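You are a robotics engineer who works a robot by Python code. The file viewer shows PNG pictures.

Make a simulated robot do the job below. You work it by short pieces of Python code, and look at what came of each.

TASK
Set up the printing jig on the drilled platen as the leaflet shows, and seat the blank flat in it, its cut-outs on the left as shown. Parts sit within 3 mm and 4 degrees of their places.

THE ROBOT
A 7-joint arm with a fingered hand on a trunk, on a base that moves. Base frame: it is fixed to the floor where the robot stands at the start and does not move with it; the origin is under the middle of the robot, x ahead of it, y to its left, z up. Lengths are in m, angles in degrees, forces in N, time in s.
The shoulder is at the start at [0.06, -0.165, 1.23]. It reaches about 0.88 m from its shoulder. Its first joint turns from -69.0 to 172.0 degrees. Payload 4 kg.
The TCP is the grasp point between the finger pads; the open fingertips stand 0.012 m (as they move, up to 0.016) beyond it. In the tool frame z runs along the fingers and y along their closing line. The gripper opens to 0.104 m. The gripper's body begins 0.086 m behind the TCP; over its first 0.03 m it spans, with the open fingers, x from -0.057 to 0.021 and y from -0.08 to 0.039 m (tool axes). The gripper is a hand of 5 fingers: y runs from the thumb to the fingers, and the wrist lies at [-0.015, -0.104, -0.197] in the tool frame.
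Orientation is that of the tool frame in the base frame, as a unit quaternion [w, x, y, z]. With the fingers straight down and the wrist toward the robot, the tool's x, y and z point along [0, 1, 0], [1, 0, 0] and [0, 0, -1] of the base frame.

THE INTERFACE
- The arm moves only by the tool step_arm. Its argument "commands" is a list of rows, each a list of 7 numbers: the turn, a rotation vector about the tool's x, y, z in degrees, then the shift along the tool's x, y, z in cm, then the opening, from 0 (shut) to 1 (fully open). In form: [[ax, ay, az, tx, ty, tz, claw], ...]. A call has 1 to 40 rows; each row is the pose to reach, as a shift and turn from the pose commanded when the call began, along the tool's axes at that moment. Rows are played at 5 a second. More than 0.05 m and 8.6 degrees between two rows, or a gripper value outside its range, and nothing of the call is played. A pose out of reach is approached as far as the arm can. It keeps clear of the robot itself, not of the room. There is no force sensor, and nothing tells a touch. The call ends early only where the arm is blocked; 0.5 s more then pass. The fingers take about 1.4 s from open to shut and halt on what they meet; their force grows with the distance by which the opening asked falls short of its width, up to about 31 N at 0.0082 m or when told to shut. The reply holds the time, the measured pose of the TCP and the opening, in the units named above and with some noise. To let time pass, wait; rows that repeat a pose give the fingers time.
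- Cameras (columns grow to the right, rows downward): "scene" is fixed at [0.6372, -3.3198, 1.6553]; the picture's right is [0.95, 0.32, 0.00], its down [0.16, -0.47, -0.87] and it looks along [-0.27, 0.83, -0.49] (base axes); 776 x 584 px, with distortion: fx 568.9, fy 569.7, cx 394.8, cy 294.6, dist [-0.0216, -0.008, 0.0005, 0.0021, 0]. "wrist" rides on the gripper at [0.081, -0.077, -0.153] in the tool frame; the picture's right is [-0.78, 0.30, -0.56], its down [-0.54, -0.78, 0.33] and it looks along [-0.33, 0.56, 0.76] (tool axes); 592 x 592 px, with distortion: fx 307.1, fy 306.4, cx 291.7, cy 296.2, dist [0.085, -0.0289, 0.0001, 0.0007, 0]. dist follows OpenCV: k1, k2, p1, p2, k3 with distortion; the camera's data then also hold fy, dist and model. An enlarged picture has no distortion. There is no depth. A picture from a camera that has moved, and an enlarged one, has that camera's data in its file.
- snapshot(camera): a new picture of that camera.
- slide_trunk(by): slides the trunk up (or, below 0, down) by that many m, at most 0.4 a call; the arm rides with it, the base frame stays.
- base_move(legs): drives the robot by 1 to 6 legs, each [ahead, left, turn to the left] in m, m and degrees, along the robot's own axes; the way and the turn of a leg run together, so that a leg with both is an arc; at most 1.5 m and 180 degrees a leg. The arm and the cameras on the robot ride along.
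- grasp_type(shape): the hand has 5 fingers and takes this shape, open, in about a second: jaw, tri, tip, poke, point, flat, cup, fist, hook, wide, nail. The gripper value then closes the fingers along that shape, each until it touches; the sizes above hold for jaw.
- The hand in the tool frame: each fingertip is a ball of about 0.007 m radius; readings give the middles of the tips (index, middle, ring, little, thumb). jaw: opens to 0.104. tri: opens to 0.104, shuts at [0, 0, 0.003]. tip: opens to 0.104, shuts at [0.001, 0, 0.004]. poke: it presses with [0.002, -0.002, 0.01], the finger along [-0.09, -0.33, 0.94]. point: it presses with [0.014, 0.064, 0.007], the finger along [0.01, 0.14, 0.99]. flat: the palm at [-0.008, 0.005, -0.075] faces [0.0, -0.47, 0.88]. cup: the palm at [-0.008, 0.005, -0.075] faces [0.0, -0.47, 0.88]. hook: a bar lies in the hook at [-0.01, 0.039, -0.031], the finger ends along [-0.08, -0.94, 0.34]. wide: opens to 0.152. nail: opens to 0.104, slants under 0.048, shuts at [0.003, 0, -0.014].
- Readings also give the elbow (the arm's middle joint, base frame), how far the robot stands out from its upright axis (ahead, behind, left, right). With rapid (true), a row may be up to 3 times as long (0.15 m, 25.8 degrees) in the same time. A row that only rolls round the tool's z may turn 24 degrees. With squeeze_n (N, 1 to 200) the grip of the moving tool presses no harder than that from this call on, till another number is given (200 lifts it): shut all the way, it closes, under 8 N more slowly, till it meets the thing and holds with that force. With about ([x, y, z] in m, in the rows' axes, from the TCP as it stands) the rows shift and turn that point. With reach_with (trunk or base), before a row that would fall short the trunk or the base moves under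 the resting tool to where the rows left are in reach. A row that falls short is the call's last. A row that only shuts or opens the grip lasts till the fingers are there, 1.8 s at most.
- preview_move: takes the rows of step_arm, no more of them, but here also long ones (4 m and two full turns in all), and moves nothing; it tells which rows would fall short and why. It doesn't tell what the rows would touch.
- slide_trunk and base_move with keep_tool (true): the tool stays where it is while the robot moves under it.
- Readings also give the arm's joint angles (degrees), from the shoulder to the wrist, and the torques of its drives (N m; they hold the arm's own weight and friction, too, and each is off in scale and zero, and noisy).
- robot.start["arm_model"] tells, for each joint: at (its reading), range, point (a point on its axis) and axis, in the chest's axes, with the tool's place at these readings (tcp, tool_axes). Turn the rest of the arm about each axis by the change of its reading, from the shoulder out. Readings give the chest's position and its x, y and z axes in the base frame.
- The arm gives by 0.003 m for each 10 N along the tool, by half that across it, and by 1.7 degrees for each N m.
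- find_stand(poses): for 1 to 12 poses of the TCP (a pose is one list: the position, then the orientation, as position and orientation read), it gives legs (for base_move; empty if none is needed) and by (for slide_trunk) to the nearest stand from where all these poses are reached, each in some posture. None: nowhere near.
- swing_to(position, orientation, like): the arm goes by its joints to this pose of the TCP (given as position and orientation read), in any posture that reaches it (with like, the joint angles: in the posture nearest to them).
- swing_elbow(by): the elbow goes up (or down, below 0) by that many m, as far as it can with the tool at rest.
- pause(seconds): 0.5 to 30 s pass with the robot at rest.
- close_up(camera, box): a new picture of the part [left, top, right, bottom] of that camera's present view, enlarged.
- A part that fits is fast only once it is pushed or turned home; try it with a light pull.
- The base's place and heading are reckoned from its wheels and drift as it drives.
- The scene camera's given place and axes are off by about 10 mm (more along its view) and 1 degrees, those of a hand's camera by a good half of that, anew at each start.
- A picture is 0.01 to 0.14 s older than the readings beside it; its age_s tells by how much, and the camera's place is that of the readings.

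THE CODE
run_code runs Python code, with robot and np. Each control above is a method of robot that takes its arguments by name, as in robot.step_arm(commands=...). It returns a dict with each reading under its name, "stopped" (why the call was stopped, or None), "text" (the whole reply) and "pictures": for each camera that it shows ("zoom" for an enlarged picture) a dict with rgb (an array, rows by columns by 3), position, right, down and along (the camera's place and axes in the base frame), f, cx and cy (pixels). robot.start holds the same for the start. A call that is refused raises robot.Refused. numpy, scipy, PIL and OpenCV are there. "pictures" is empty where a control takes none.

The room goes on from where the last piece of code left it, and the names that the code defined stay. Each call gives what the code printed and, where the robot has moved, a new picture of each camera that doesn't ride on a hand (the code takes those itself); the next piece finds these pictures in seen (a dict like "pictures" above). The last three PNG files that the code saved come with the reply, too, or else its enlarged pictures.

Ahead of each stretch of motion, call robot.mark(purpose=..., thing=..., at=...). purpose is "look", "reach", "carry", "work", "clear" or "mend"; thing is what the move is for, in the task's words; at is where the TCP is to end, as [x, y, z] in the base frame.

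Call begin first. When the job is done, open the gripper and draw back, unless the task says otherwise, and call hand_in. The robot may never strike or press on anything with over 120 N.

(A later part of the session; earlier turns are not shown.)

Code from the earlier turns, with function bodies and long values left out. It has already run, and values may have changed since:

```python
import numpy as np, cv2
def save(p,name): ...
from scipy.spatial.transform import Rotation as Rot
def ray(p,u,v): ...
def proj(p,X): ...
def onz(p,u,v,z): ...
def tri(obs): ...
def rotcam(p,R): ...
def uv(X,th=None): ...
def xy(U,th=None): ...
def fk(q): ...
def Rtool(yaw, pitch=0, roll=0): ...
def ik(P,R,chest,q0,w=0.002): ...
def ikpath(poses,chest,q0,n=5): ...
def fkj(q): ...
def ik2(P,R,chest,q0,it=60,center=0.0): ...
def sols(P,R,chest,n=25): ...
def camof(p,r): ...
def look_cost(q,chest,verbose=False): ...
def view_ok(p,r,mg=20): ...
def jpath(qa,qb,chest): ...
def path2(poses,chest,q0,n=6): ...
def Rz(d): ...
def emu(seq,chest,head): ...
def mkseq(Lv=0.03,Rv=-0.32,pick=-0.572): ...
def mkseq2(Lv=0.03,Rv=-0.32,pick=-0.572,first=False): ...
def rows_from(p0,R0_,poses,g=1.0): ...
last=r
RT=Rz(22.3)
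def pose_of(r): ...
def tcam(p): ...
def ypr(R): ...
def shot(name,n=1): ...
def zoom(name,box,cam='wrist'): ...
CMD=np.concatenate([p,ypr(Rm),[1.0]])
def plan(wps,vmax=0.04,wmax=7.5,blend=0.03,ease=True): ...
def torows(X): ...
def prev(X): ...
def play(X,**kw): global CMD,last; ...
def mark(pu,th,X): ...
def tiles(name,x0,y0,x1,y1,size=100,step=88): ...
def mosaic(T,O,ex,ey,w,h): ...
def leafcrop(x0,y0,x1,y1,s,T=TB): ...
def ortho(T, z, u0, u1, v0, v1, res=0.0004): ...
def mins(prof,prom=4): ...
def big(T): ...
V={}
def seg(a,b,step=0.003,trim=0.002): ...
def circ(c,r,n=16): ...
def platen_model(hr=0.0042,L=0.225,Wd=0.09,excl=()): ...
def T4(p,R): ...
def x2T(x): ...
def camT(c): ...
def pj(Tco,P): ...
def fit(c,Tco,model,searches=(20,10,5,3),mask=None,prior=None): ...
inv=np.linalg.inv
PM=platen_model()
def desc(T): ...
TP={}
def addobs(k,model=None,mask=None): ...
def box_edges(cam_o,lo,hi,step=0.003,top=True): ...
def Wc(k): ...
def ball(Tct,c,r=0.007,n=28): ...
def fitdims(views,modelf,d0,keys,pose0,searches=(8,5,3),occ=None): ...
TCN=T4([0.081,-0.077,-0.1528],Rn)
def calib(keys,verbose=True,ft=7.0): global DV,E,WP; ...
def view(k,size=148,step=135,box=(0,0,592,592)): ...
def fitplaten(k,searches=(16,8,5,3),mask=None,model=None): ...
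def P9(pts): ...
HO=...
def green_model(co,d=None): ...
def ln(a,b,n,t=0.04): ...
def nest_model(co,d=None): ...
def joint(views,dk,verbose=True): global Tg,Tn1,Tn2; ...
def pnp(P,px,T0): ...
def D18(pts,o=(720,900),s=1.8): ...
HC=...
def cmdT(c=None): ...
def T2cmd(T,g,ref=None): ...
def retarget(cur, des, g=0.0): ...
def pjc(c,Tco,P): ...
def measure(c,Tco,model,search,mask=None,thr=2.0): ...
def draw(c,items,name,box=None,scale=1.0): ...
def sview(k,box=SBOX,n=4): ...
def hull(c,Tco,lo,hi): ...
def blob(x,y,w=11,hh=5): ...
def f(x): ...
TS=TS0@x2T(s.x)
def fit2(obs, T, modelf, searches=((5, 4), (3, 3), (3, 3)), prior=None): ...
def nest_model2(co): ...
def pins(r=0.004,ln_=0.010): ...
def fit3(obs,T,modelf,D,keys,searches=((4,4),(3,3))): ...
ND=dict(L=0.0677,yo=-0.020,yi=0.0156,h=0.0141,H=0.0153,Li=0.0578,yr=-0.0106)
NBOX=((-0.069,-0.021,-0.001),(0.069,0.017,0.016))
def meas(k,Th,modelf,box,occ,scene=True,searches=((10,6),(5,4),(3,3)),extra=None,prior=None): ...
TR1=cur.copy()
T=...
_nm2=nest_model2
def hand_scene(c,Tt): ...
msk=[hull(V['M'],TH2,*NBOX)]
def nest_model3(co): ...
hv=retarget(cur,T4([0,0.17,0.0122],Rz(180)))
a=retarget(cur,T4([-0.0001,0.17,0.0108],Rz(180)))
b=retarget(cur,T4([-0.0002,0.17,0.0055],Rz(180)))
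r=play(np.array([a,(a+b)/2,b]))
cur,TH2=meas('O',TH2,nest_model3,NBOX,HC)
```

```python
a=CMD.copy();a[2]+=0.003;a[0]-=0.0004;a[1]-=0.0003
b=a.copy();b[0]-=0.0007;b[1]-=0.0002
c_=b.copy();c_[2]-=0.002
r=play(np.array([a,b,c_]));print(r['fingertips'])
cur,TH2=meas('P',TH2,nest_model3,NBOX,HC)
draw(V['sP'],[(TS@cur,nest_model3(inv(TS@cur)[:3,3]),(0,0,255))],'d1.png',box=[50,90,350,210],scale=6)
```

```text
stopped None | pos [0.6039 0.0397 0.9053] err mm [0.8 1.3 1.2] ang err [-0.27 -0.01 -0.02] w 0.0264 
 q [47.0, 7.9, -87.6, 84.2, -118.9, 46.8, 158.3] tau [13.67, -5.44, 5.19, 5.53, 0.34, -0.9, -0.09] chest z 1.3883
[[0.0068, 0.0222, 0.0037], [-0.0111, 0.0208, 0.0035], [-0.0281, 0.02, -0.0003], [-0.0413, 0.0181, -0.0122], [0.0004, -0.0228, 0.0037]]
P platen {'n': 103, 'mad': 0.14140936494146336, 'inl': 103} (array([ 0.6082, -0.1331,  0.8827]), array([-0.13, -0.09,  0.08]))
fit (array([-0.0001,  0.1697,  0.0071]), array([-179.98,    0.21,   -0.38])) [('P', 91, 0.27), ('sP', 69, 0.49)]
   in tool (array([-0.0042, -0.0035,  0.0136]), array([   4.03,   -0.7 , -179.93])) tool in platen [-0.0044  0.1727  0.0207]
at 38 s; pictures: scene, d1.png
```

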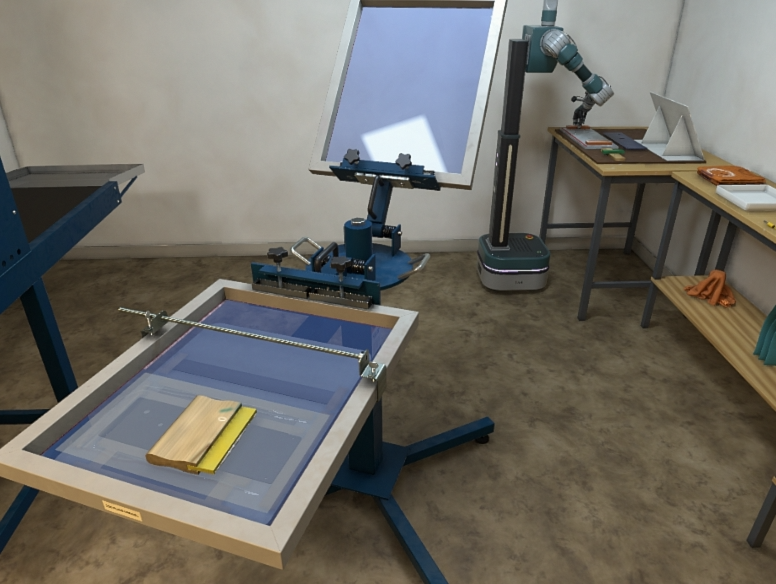

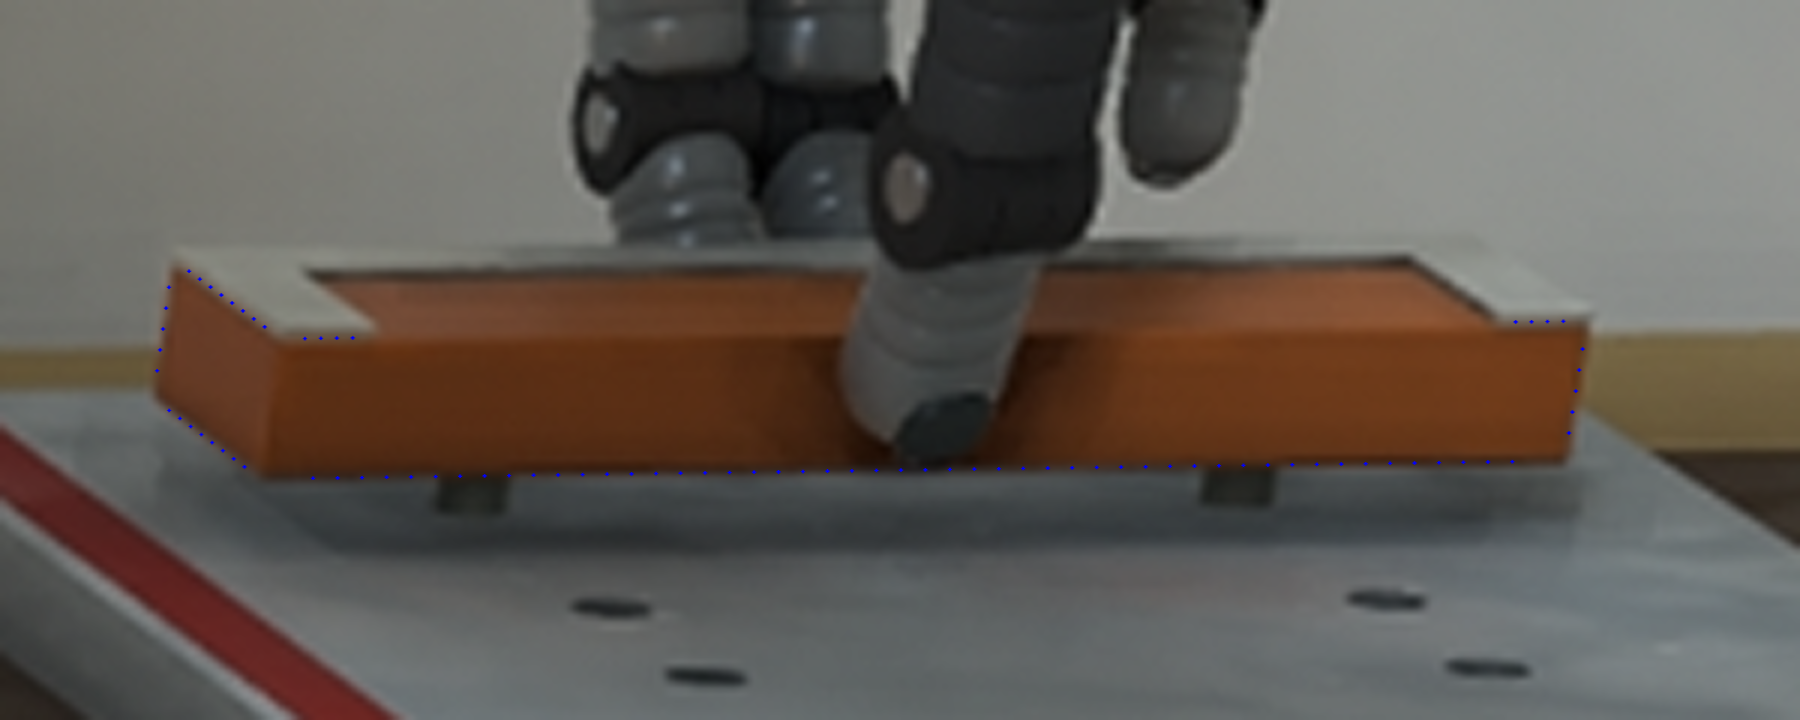

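```python
b=CMD.copy();b[2]-=0.0115
r=play(np.array([CMD+(b-CMD)*s for s in(0.35,0.7,1.0)]));print(r['fingertips'])
cur,TH2=meas('Q',TH2,nest_model3,NBOX,HC,searches=((12,6),(5,4),(3,3)))
draw(V['sQ'],[(TS@cur,nest_model3(inv(TS@cur)[:3,3]),(0,0,255))],'d1.png',box=[50,90,350,210],scale=6)
calib(list('ABCDFGHJMNP'))
```

```text
stopped None | pos [0.6044 0.0401 0.8984] err mm [1.3 1.8 5.8] ang err [-0.38 -0.21 -0.18] w 0.0264 
 q [46.3, 7.6, -87.7, 82.9, -118.9, 45.9, 157.4] tau [9.93, -3.04, 2.01, 3.96, 0.15, -0.31, -0.15] chest z 1.3887
[[0.0068, 0.0222, 0.0037], [-0.0111, 0.0208, 0.0035], [-0.0281, 0.02, -0.0003], [-0.0413, 0.0181, -0.0122], [0.0004, -0.0228, 0.0037]]
Q platen {'n': 109, 'mad': 0.14651993613175446, 'inl': 108} (array([ 0.6089, -0.1337,  0.8832]), array([-0.15, -0.11,  0.12]))
fit (array([-0.0005,  0.1699,  0.0003]), array([179.79,   0.17,  -0.72])) [('Q', 90, 0.41), ('sQ', 69, 0.37)]
   in tool (array([-0.0043, -0.0035,  0.0132]), array([  4.19,  -0.64, 179.86])) tool in platen [-0.005   0.173   0.0136]
E mm [-1.6166  7.3364 -5.4485] deg [ 0.6347 -0.3923  0.2527] sd [0.3865 0.2913 0.6402] [0.0684 0.0552 0.0901]
platen (array([ 0.6084, -0.1338,  0.884 ]), array([-0.16,  0.01, -0.06])) sd [0.2799 0.276  0.7397]
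 tips px [ 1.  1. -1. -1.  1.  5.  8. -7. -5. -0.  4. -0. -3.  2.  0.  5.]
  A [-1.45  0.95  1.44] [ 0.13 -0.13 -0.02]
  B [ 0.37  0.02 -0.31] [ 0.02 -0.02 -0.  ]
  C [-0.55  0.44  0.78] [-0.06  0.1  -0.03]
  D [-0.29 -0.27 -0.16] [ 0.01 -0.02 -0.07]
  F [-0.18 -0.86 -0.65] [0.15 0.06 0.09]
  G [ 0.67  0.12 -0.48] [0.02 0.07 0.05]
  H [-0.09  0.26  0.59] [ 0.06 -0.01 -0.03]
  J [ 0.17 -0.05 -0.38] [-0.06 -0.    0.02]
  M [ 0.08 -0.35 -0.56] [-0.1  -0.01 -0.02]
  N [-0.   -0.3   0.24] [-0.02 -0.05  0.05]
  P [ 0.78  0.08 -0.88] [-0.07 -0.06  0.02]
at 39 s; pictures: scene, d1.png
```

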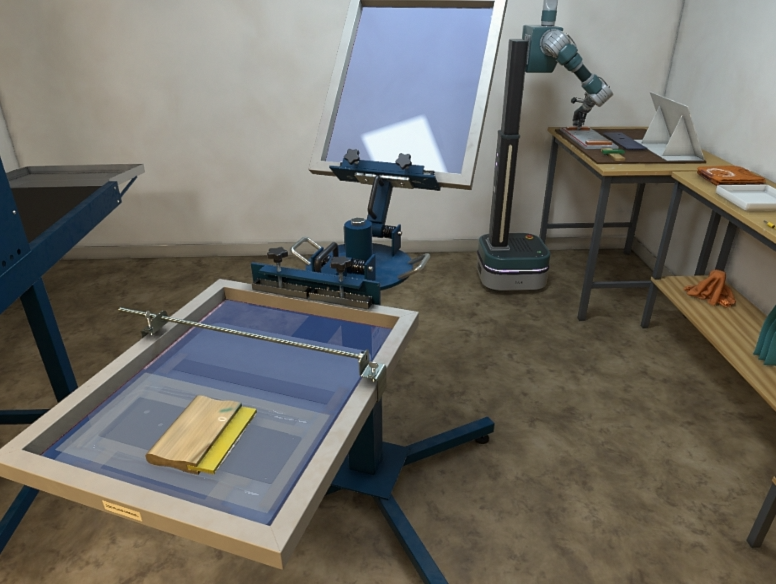

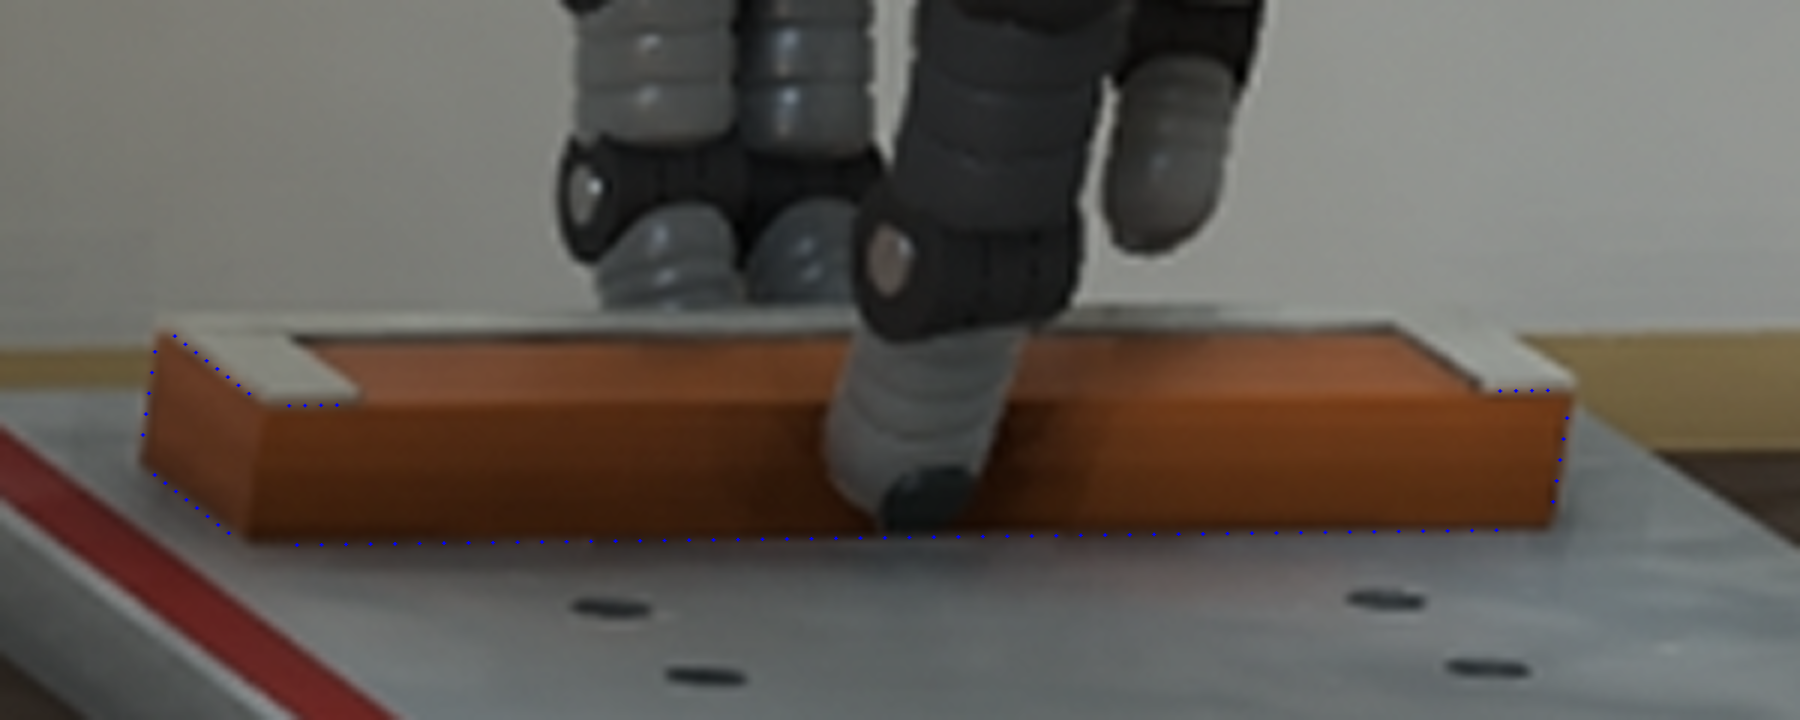

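```python
TL1=cur.copy()
chest=RT.T@np.array(last['chest position']);print(chest)
qn=np.array(last['joint angles']);print(fkj(qn)[0]+chest,pose_of(last)[0])
qg=path2([('up',[0.604,0.04,0.96],Rtool(94)),('g',[0.609,-0.494,0.95],Rtool(93)),('g',[0.609,-0.494,0.9],Rtool(93)),('C',[0.604,-0.133,0.9],Rtool(93)),('Cup',[0.604,-0.133,0.96],Rtool(93))],chest,qn)
for q,el in sols([0.775,-0.236,0.96],Rtool(0),chest,n=14): print(np.round(q),el)
for q0 in ([45,35,-85,100,18,-54,82],[23,29,-48,92,9,-61,49]):
    qb,e,pts=ik2(np.array([0.775,-0.236,0.97]),Rtool(0),chest,q0);print(np.round(qb),e);jpath(qg,qb,chest)
```

```text
[ 0.24   -0.1791  1.3887]
[0.6032 0.0426 0.8984] [0.6044 0.0401 0.8984]
up       [  31.    4.  -62.   92. -132.   70.  150.] 0.0001 margin 21 elbow [ 0.48 -0.34  1.1 ]
g        [ 16.  72. -42.  93. -70.  64.  85.] 0.0 margin 27 elbow [ 0.34 -0.66  1.28]
g        [ 21.  68. -53.  86. -68.  60.  80.] 0.0 margin 52 elbow [ 0.36 -0.65  1.26]
C        [  29.   31.  -64.  101. -117.   57.  138.] 0.0 margin 34 elbow [ 0.45 -0.5   1.13]
Cup      [  24.   29.  -51.  109. -120.   71.  140.] 0.0 margin 32 elbow [ 0.43 -0.49  1.11]
[ 45.  36. -73. 102.  19. -70.  69.] [ 0.5045 -0.5234  1.1901]
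[ 16.  14. -29. 102.   1. -77.  32.] [ 0.4065 -0.4132  1.0749]
[  69.   36. -105.  102. -154.   62.  -90.] [ 0.5639 -0.5251  1.2851]
[ 55.  37. -84. 103.  23. -68.  76.] 5.227505368599783e-07
0.0 [ 0.604 -0.133  0.96 ] 0.0 wrist [ 0.6245 -0.2365  1.1573] elbow [ 0.4327 -0.4899  1.1147]
0.1 [ 0.603  -0.0786  0.9993] 0.067 wrist [ 0.6285 -0.233   1.1591] elbow [ 0.4456 -0.494   1.1238]
0.2 [ 0.6117 -0.0395  1.0462] 0.127 wrist [ 0.6325 -0.2306  1.1606] elbow [ 0.4579 -0.4982  1.1336]
0.3 [ 0.6348 -0.017   1.0912] 0.178 wrist [ 0.6365 -0.2292  1.1618] elbow [ 0.4695 -0.5023  1.1439]
0.4 [ 0.6719 -0.0108  1.1245] 0.216 wrist [ 0.6407 -0.229   1.1628] elbow [ 0.4803 -0.5065  1.1549]
0.5 [ 0.7179 -0.0198  1.1385] 0.235 wrist [ 0.645  -0.2298  1.1635] elbow [ 0.4905 -0.5107  1.1663]
0.6 [ 0.7642 -0.0428  1.1296] 0.23 wrist [ 0.6496 -0.2318  1.1642] elbow [ 0.4998 -0.515   1.1782]
0.7 [ 0.8003 -0.0783  1.0997] 0.199 wrist [ 0.6545 -0.235   1.1648] elbow [ 0.5083 -0.5192  1.1905]
0.8 [ 0.8171 -0.1245  1.0556] 0.146 wrist [ 0.6596 -0.2392  1.1654] elbow [ 0.5161 -0.5235  1.2031]
0.9 [ 0.8088 -0.1784  1.0082] 0.077 wrist [ 0.6649 -0.2446  1.1662] elbow [ 0.523  -0.5277  1.216 ]
1.0 [ 0.775 -0.236  0.97 ] 0.0 wrist [ 0.6705 -0.251   1.1673] elbow [ 0.529  -0.532   1.2292]
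[ 27.  27. -47. 103.  11. -76.  50.] 4.446251297797379e-07
0.0 [ 0.604 -0.133  0.96 ] 0.0 wrist [ 0.6245 -0.2365  1.1573] elbow [ 0.4327 -0.4899  1.1147]
0.1 [ 0.615  -0.0764  1.0038] 0.072 wrist [ 0.6293 -0.2378  1.158 ] elbow [ 0.4347 -0.489   1.1152]
0.2 [ 0.6394 -0.0392  1.0588] 0.141 wrist [ 0.634  -0.2391  1.1589] elbow [ 0.4367 -0.4882  1.1158]
0.3 [ 0.6782 -0.0254  1.1125] 0.2 wrist [ 0.6386 -0.2405  1.1598] elbow [ 0.4387 -0.4874  1.1164]
0.4 [ 0.7278 -0.0349  1.1526] 0.24 wrist [ 0.6433 -0.2419  1.1607] elbow [ 0.4407 -0.4866  1.117 ]
0.5 [ 0.7803 -0.0632  1.1692] 0.253 wrist [ 0.6479 -0.2433  1.1617] elbow [ 0.4427 -0.4858  1.1176]
0.6 [ 0.8253 -0.1028  1.1582] 0.235 wrist [ 0.6525 -0.2448  1.1627] elbow [ 0.4447 -0.485   1.1183]
0.7 [ 0.8524 -0.1455  1.1221] 0.193 wrist [ 0.657  -0.2463  1.1638] elbow [ 0.4467 -0.4841  1.1189]
0.8 [ 0.8538 -0.1841  1.0699] 0.137 wrist [ 0.6616 -0.2478  1.1649] elbow [ 0.4487 -0.4833  1.1196]
0.9 [ 0.8269 -0.2144  1.0146] 0.072 wrist [ 0.6661 -0.2494  1.1661] elbow [ 0.4507 -0.4825  1.1203]
1.0 [ 0.775 -0.236  0.97 ] 0.0 wrist [ 0.6705 -0.251   1.1673] elbow [ 0.4527 -0.4817  1.121 ]
at 39 s; pictures: none, as the robot has not moved
```

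```python
OFF=np.array([0.0008,0.0015,0.0012])
a=CMD.copy();a[2]+=0.0042;b=a.copy();b[6]=0.52
mark('clear','orange nest (left end of the jig)',a+np.array([0,0,0.04,0,0,0,0]))
r=play(np.array([a,b]));print(r['fingertips'])
Gt=T4([-0.004,-0.001,0.0140],Rot.from_euler('ZYX',[3.0,0,180],degrees=True).as_matrix())
Tg=T4([0.0053,-0.3614,0.0025],Rz(0.3))
Tt=WP@Tg@T4([0,0,0],Rz(180))@inv(Gt);Tt[:3,3]-=OFF
g=T2cmd(Tt,0.5);print(g)
u1=CMD.copy();u1[2]=0.955;u2=g.copy();u2[2]=0.955
X=plan([u1,u2,g],vmax=0.036,blend=0.027)
if prev(X):
    mark('reach','green bar (middle of the jig)',g);r=play(X);view('R');V['R']['occ']=[HO,HC]
    T=inv(Wc('R'))@WP@Tg@T4([0,0,0],Rz(180))
    T,info=fit(V['R'],T,green_model(inv(T)[:3,3]),searches=(14,8,4,3),prior=lambda T_:np.degrees((Wc('R')@T_)[:2,2])*10)
    print(info,'in tool',desc(TCN@E@T));TH3=T
    draw(V['R'],[(T,green_model(inv(T)[:3,3]),(255,0,0))],'d1.png',box=[0,200,1900,2300],scale=0.7)
```

```text
stopped None | pos [0.6029 0.0401 0.898 ] err mm [-0.3  1.7  1.2] ang err [-0.27  0.13 -0.1 ] w 0.0538 
 q [46.3, 7.8, -87.7, 83.4, -119.1, 46.1, 157.6] tau [13.96, -4.64, 4.35, 5.23, 0.2, -0.74, -0.11] chest z 1.3891
[[0.006, 0.034, 0.0037], [-0.011, 0.034, 0.0041], [-0.0275, 0.034, 0.0006], [-0.0421, 0.0362, -0.0126], [0.0008, -0.0355, 0.003]]
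[   0.6079   -0.4959    0.8997 -266.8569    0.0563    0.0153    0.5   ]
19 rows; in reach
stopped None | pos [ 0.608  -0.4943  0.9001] err mm [0.1 1.6 0.4] ang err [ 0.1   0.08 -0.1 ] w 0.0528 
 q [36.2, 71.4, -73.7, 87.5, -60.8, 53.3, 77.7] tau [8.22, 10.68, 4.22, 2.34, 0.55, 0.07, -0.16] chest z 1.3897
{'n': 53, 'mad': 0.3026912476353848, 'inl': 53} in tool (array([-0.0049, -0.0008,  0.0129]), array([  3.5 ,   0.03, 177.92]))
at 44 s; pictures: scene, d1.png
```

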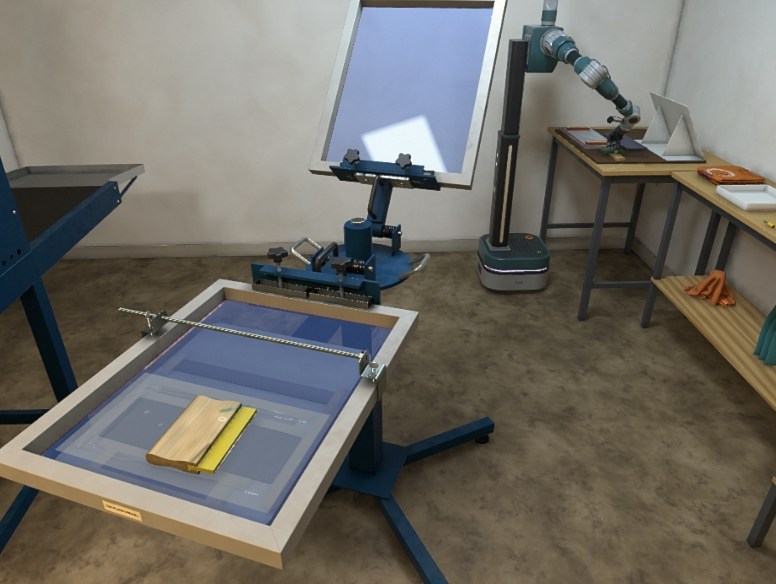

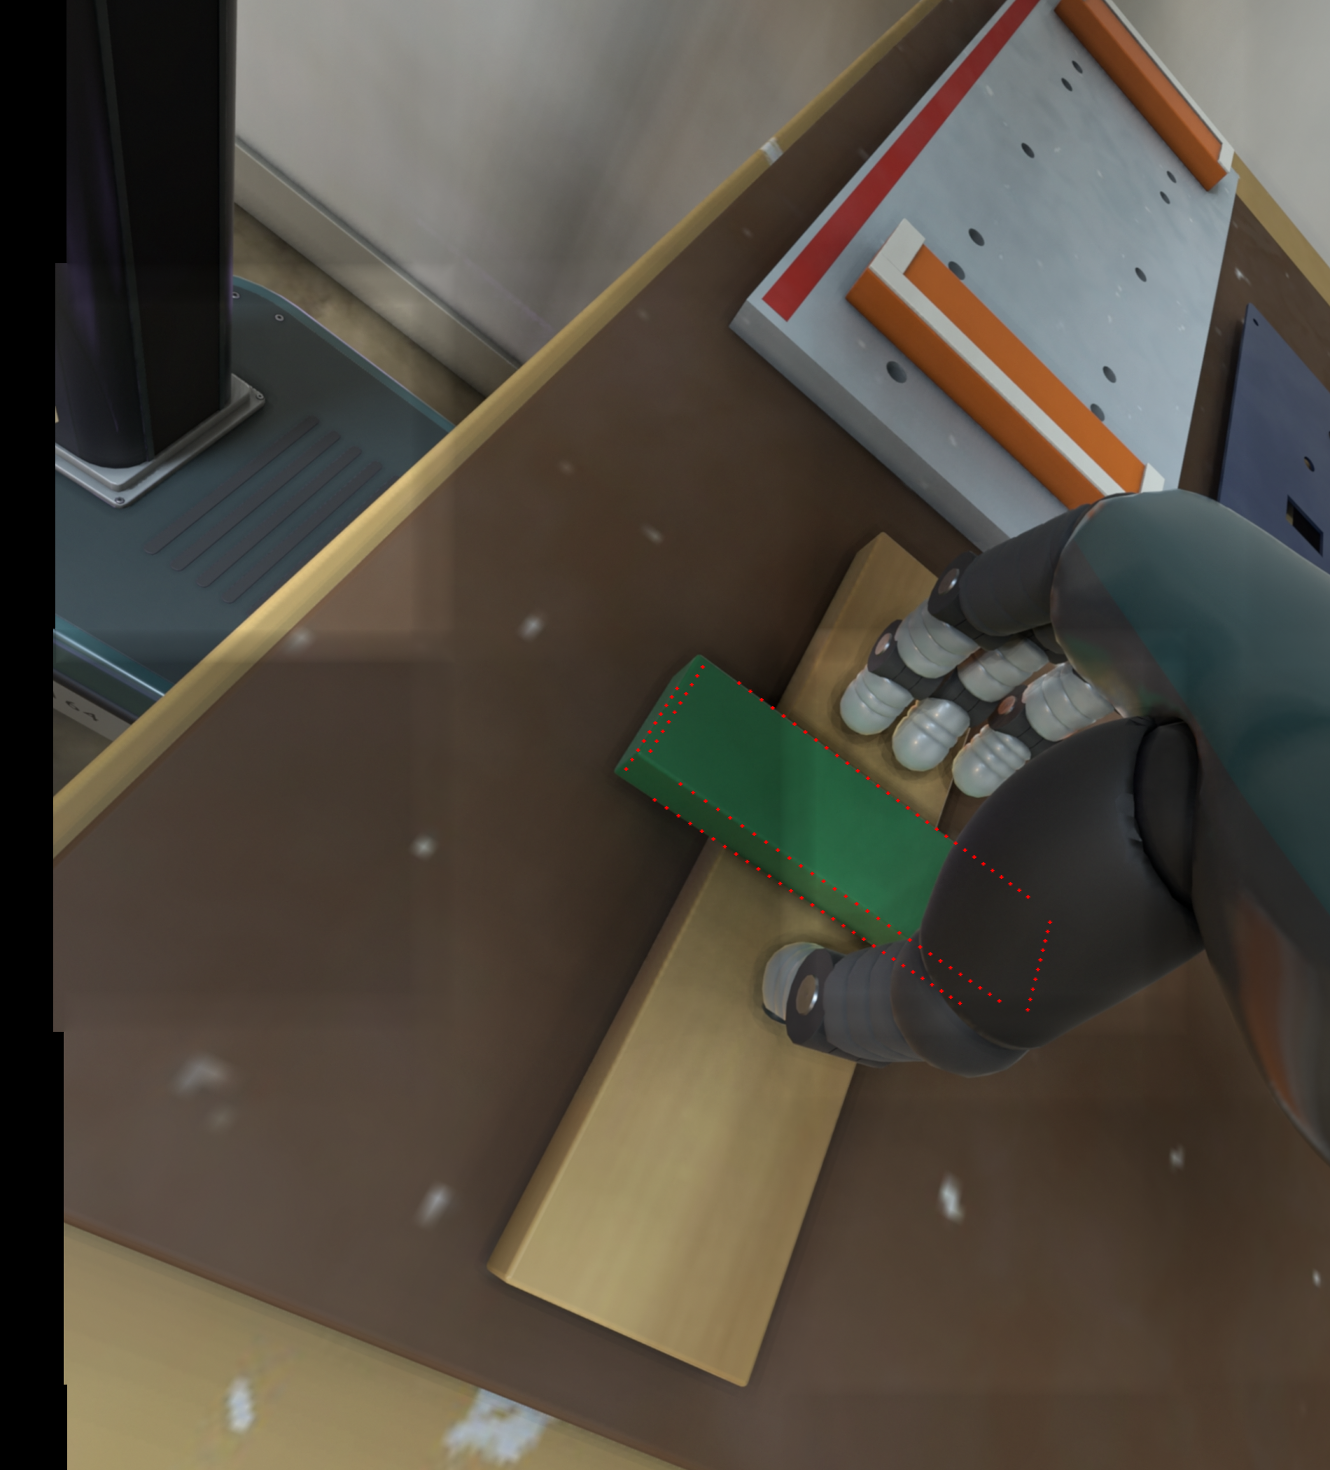

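```python
def nestmasks(k,Tp=None):
    Tp=inv(Wc(k))@WP if Tp is None else Tp
    return [hull(V[k],Tp@T,*NBOX) for T in(TR1,TL1)]
msk=nestmasks('R');fitplaten('R',mask=msk);addobs('R',mask=msk)
GD=dict(L=0.054,W=0.0138,h=0.014)
def green_model2(co):
    L,Wd,h=GD['L'],GD['W'],GD['h'];sy=np.sign(co[1]);sx=np.sign(co[0]);m=[]
    if abs(co[1])>0.025: m+=ln((-L,sy*Wd,0),(L,sy*Wd,0),40)+ln((-L,-sy*Wd,h),(L,-sy*Wd,h),40)
    else: m+=ln((-L,Wd,h),(L,Wd,h),40)+ln((-L,-Wd,h),(L,-Wd,h),40)
    if abs(co[0])>L+0.008:
        m+=ln((sx*L,-Wd,0),(sx*L,Wd,0),14,.1)+ln((-sx*L,-Wd,h),(-sx*L,Wd,h),14,.1)
        if abs(co[1])>0.025: m+=ln((sx*L,-sy*Wd,0),(sx*L,-sy*Wd,h),6,.2)+ln((-sx*L,sy*Wd,0),(-sx*L,sy*Wd,h),6,.2)
    else: m+=ln((L,-Wd,h),(L,Wd,h),14,.1)+ln((-L,-Wd,h),(-L,Wd,h),14,.1)
    return m
V['F']['occ']=[HC];V['sQ']['occ']=[]
ob=[(k,TP[k],1,None) for k in 'CDFR']+[('sQ',TS,2,None)]
Tg=fit3(ob,T4([0.0045,-0.3614,0.0025],Rz(0.3)),green_model2,GD,['L','W','h'],searches=((9,5),(5,4),(3,3)))
print('in tool',desc(TCN@E@TP['R']@Tg@T4([0,0,0],Rz(180))))
draw(V['sQ'],[(TS@Tg,green_model2(inv(TS@Tg)[:3,3]),(255,0,0)),(TS@Tg,pins(),(0,255,255))],'d1.png',box=[400,340,680,440],scale=6)
T=TP['R']@Tg;draw(V['R'],[(T,green_model2(inv(T)[:3,3]),(255,0,0))],'d2.png',box=[800,1050,1560,1750],scale=1.8)
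```

```text
R platen {'n': 256, 'mad': 0.20818352307990604, 'inl': 255} (array([ 0.6059, -0.1336,  0.8843]), array([-0.15,  0.02, -0.06]))
fit (array([ 0.0051, -0.3617,  0.0016]), array([ 0.1 , -0.01, -1.07])) {'L': 53.88, 'W': 13.57, 'h': 14.35} [('C', 106, 0.36), ('D', 52, 0.35), ('F', 79, 0.65), ('R', 64, 0.34), ('sQ', 120, 0.34)]
in tool (array([-0.0035, -0.0004,  0.0141]), array([   3.38,    0.01, -179.09]))
at 44 s; pictures: d1.png, d2.png
```

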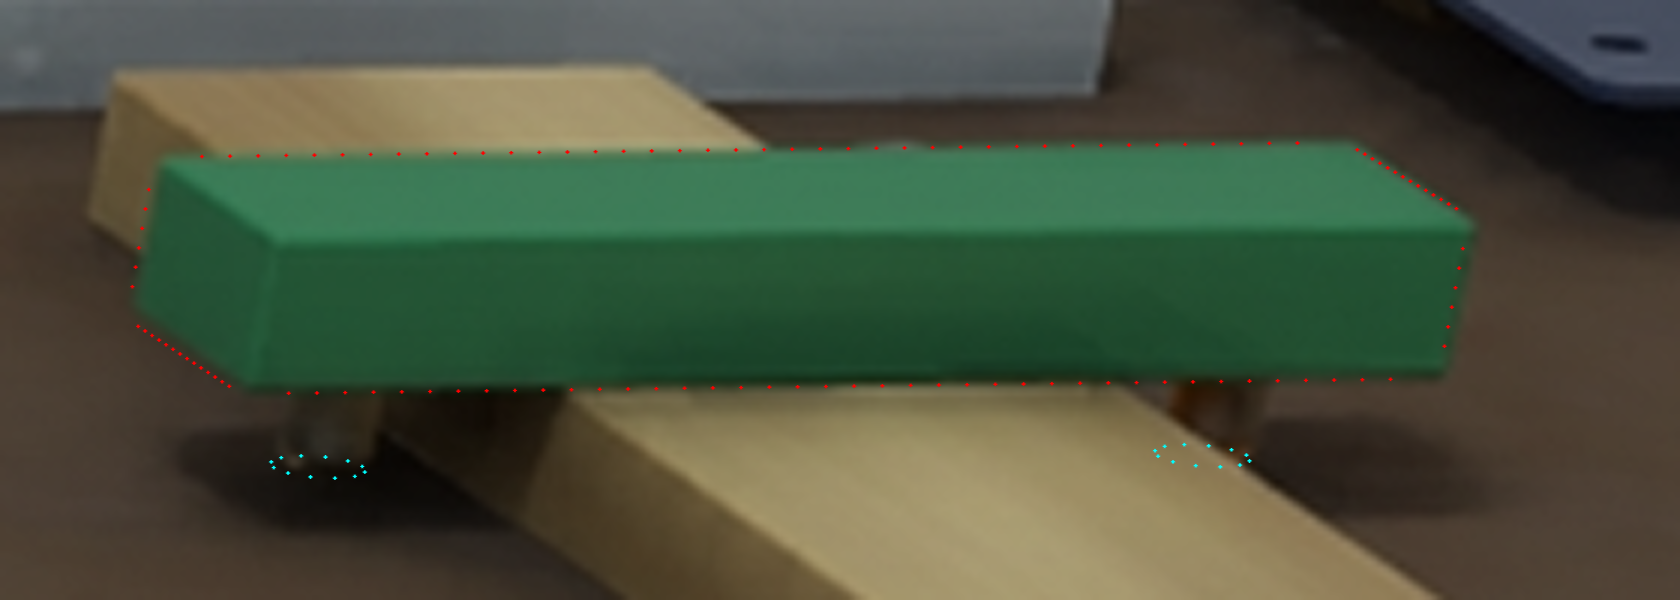

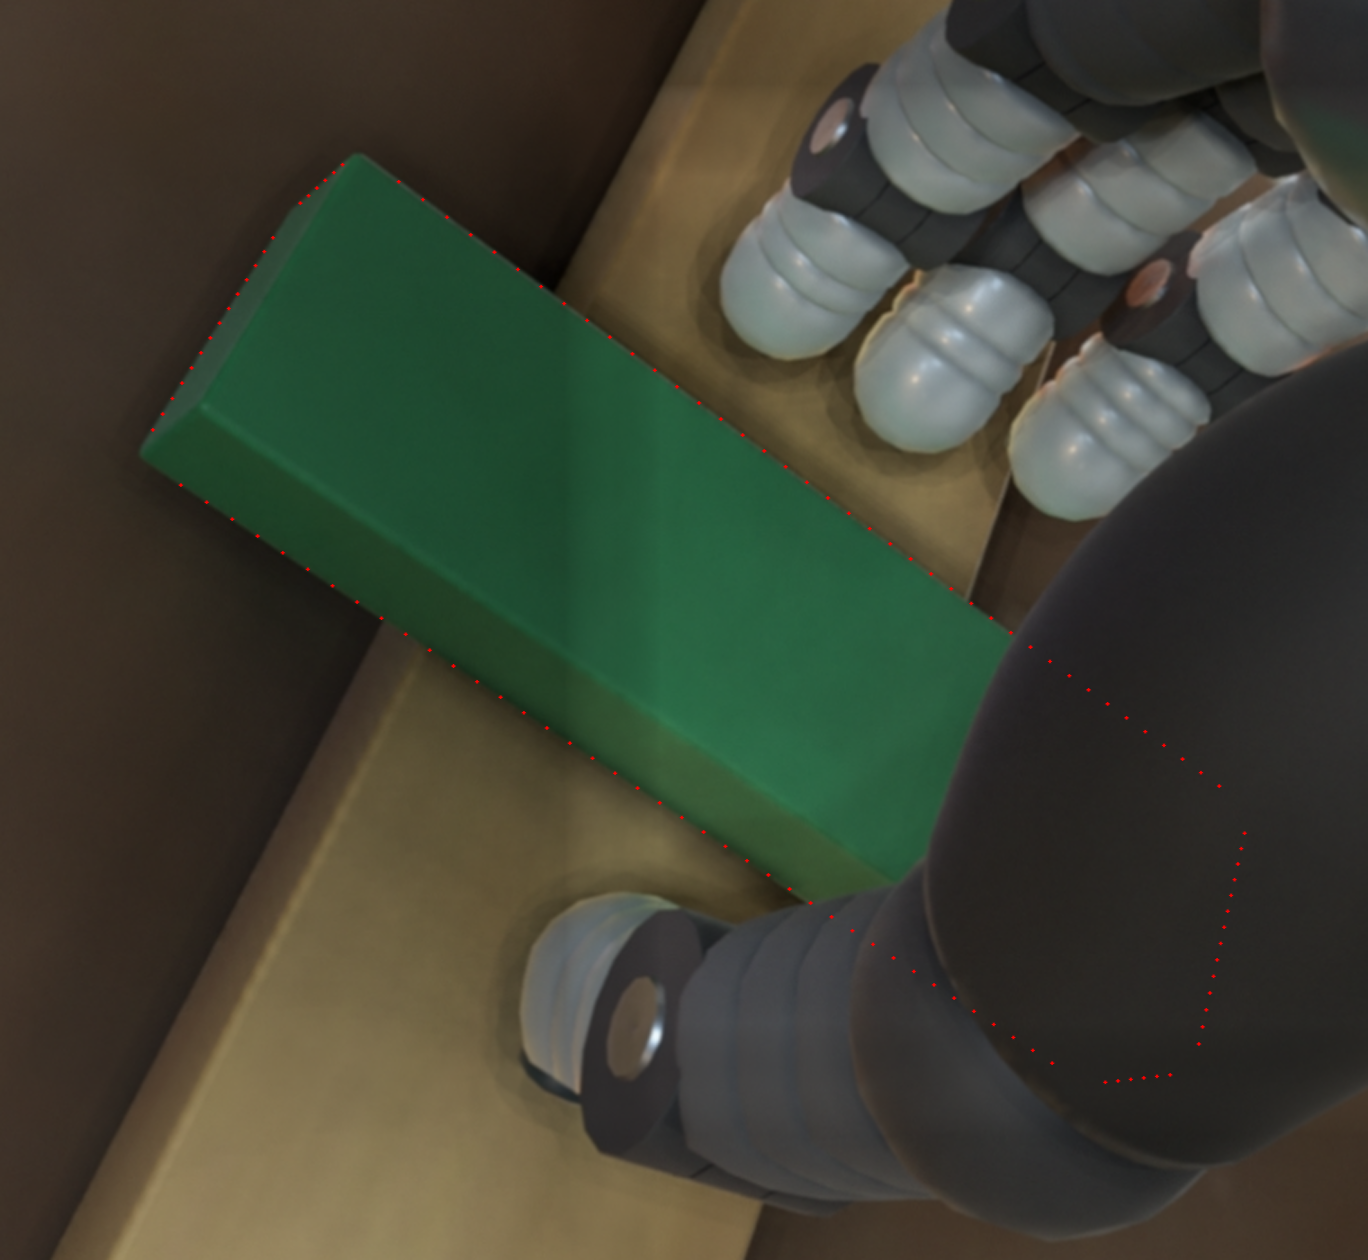

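```python
a=CMD.copy();a[6]=0.38;a[1]+=0.0005
b=a.copy();b[6]=0.0
r=play(np.array([a,b]),squeeze_n=25);print(r['fingertips'])
Gt=T4([-0.0035,-0.001,0.0141],Rot.from_euler('ZYX',[3.8,0,180],degrees=True).as_matrix())
Tt=WP@T4([0,0,0.018],Rz(180))@inv(Gt);Tt[:3,3]-=OFF
hv=T2cmd(Tt,0.0);print(hv)
u1=CMD.copy();u1[2]=0.948;u2=hv.copy();u2[2]=0.948
X=plan([u1,u2,hv],vmax=0.032,blend=0.022)
if prev(X):
    mark('carry','green bar (middle of the jig)',hv);r=play(X);print(r['fingertips'])
    view('S');V['S']['occ']=[HC]
    T=inv(TCN@E)@Gt
    draw(V['S'],[(T,green_model2(inv(T)[:3,3]),(255,255,0)),(inv(Wc('S'))@WP,PM,(255,0,0))],'d1.png',box=[0,200,1900,2300],scale=0.75)
    c=sview('S');save(c,'d2.png')
```

```text
stopped None | pos [ 0.6081 -0.4945  0.9004] err mm [0.2 0.9 0.7] ang err [ 0.1   0.11 -0.21] w 0.0233 
 q [36.3, 71.5, -73.7, 87.6, -60.9, 53.3, 77.7] tau [8.06, 10.51, 4.61, 2.04, 0.66, 0.12, -0.1] chest z 1.3897
[[0.0057, 0.0183, 0.0037], [-0.0108, 0.0174, 0.0028], [-0.0279, 0.0156, 0.0018], [-0.043, 0.0144, -0.0117], [0.0008, -0.0199, 0.0027]]
[   0.6041   -0.1345    0.9149 -266.3569    0.0562    0.0158    0.    ]
15 rows; in reach
stopped None | pos [ 0.6035 -0.133   0.9147] err mm [-0.6  1.4 -0.2] ang err [-0.4   0.19 -0.08] w 0.0191 
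 q [46.0, 35.2, -85.3, 103.5, -111.7, 45.5, 148.5] tau [12.72, 1.28, 4.53, 5.67, 0.31, -0.76, -0.04] chest z 1.3892
[[0.0057, 0.0183, 0.0037], [-0.0093, 0.0167, 0.0044], [-0.0278, 0.0155, 0.0005], [-0.0435, 0.0148, -0.0118], [0.0008, -0.0199, 0.0027]]
at 50 s; pictures: scene, d1.png, d2.png
```

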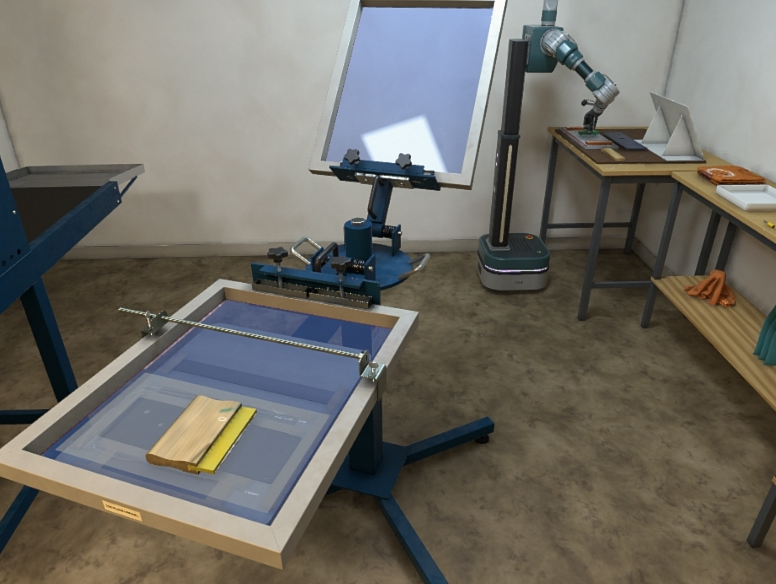

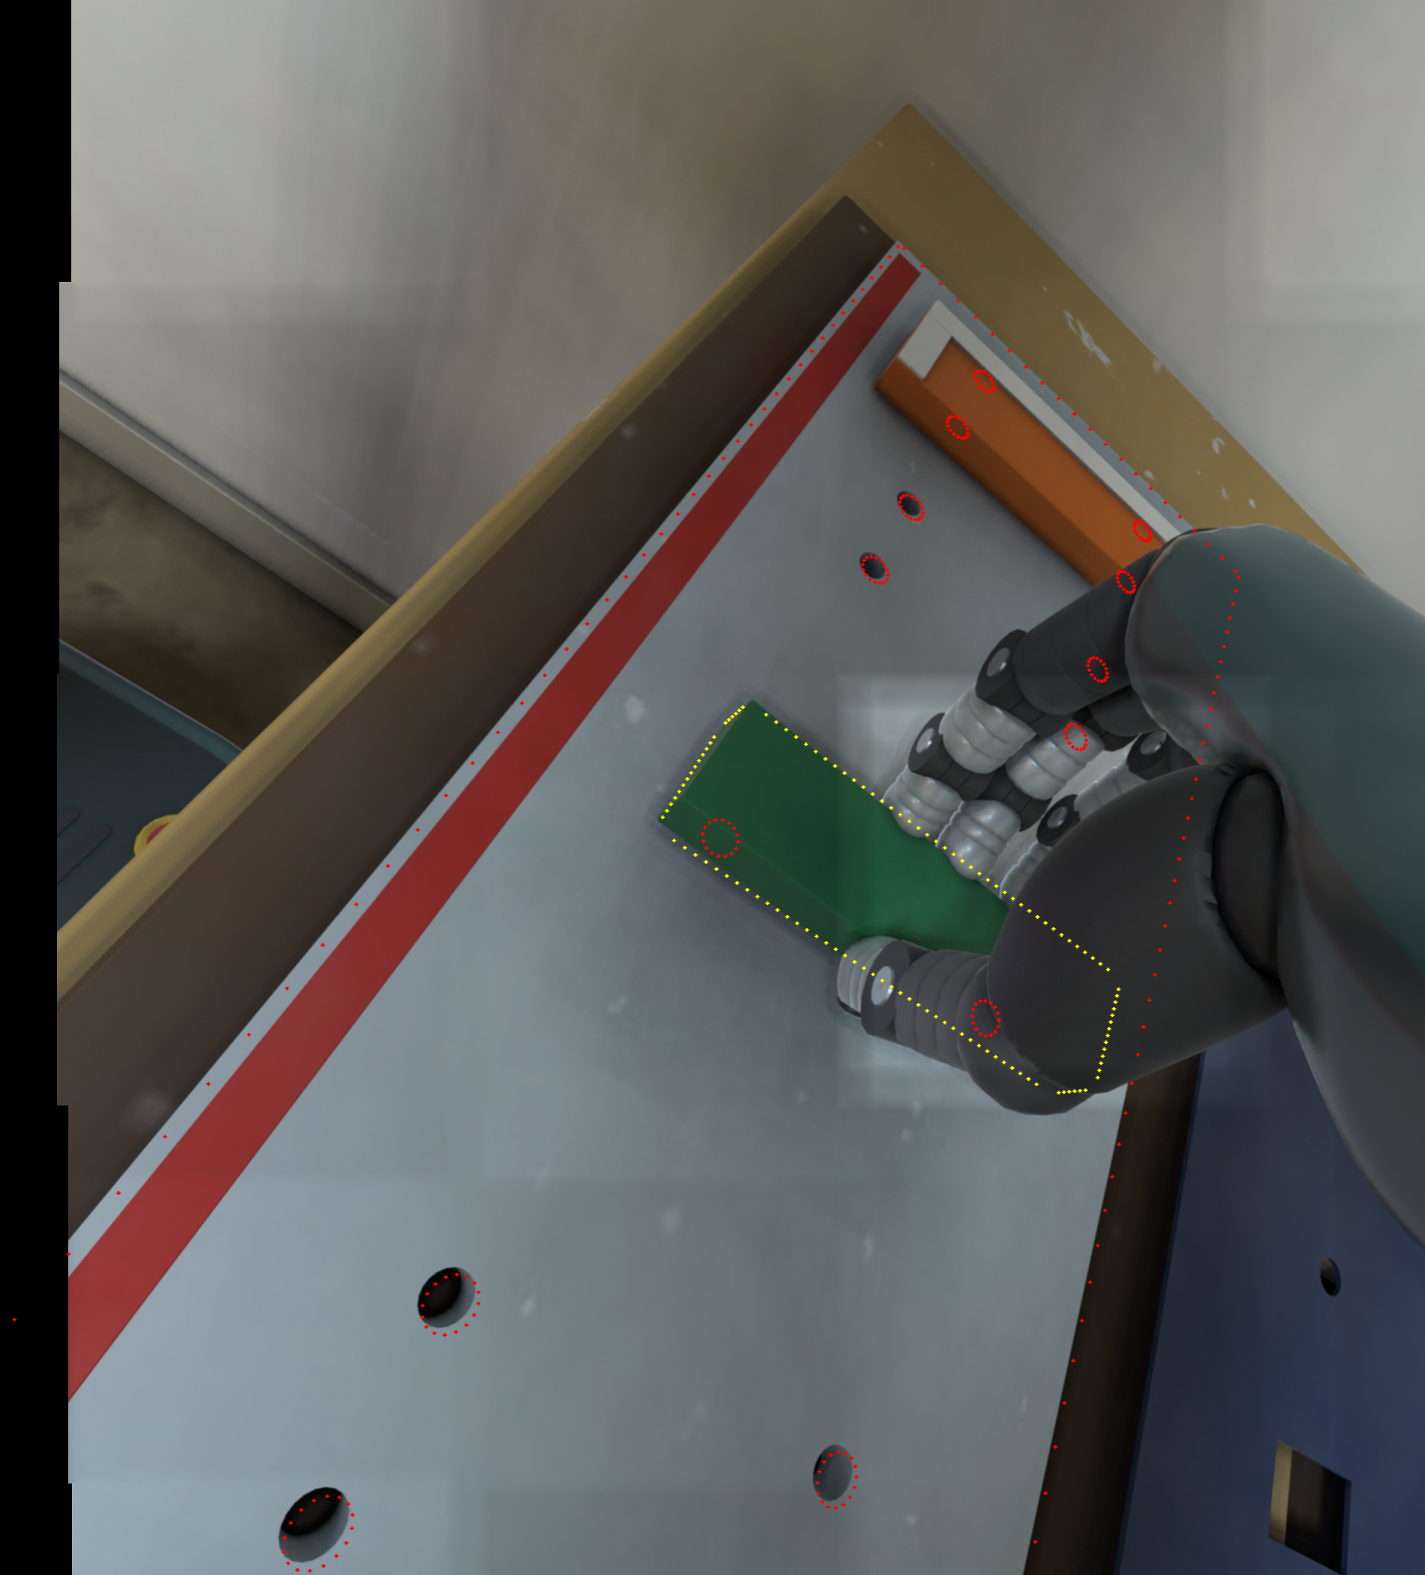

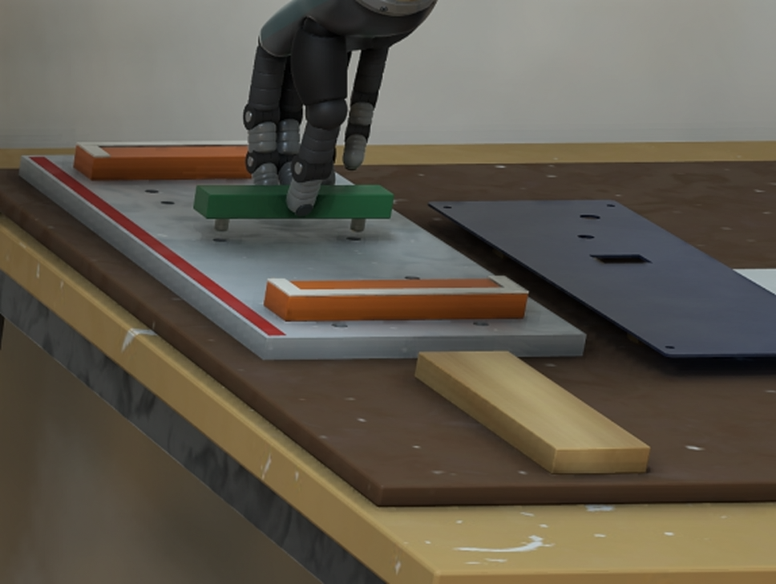

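```python
HG=[(x/0.75,y/0.75+200) for x,y in [(830,975),(845,938),(885,928),(980,945),(1000,905),(970,885),(875,805),(905,740),(975,660),(1020,622),(1170,535),(1270,515),(1800,800),(1800,1700),(1425,1290),(1280,1015),(1110,1095),(1040,1120),(960,1075),(865,1035),(832,1005)]]
def green_model3(co):
    m=green_model2(co)
    if np.linalg.norm(co)>1.5:
        d=np.array([-co[1],co[0],0.]);d/=np.linalg.norm(d)
        for x in(-0.04,0.04):
            for s in(-1,1):
                p=np.array([x,0,0])+s*d*0.0038;m+=ln(p+[0,0,-0.0048],p+[0,0,-0.0085],4,0.)
    return m
GBOX=((-0.055,-0.015,-0.001),(0.055,0.015,0.015))
V['S']['occ']=[HG];TH3=inv(TCN@E)@Gt
msk=[hull(V['S'],TH3,*GBOX)]+nestmasks('S');fitplaten('S',mask=msk);addobs('S',mask=msk)
V['sS']['occ']=[hand_scene(V['sS'],inv(TCN@E@TP['S']))]
cur=fit2([('S',TP['S'],1,None),('sS',TS,2,None)],inv(TP['S'])@TH3,green_model3,searches=((8,5),(5,4),(3,3),(3,3)));TH3=TP['S']@cur
print('in tool',desc(TCN@E@TH3))
draw(V['sS'],[(TS@cur,green_model3(inv(TS@cur)[:3,3]),(255,255,0)),(TS,PM,(255,0,0))],'d1.png',box=[170,160,430,260],scale=6.5)
draw(V['S'],[(TH3,green_model2(inv(TH3)[:3,3]),(255,255,0))],'d2.png',box=[800,1050,1560,1750],scale=1.8)
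```

```text
S platen {'n': 152, 'mad': 0.12251961134548303, 'inl': 152} (array([ 0.6071, -0.1331,  0.8839]), array([-0.09, -0.  ,  0.02]))
fit (array([-0.0005, -0.0019,  0.015 ]), array([176.98,   0.12,   2.3 ])) [('S', 49, 0.47), ('sS', 105, 0.19)]
in tool (array([-0.0033, -0.0017,  0.015 ]), array([   6.5 ,   -0.11, -177.99]))
at 50 s; pictures: d1.png, d2.png
```

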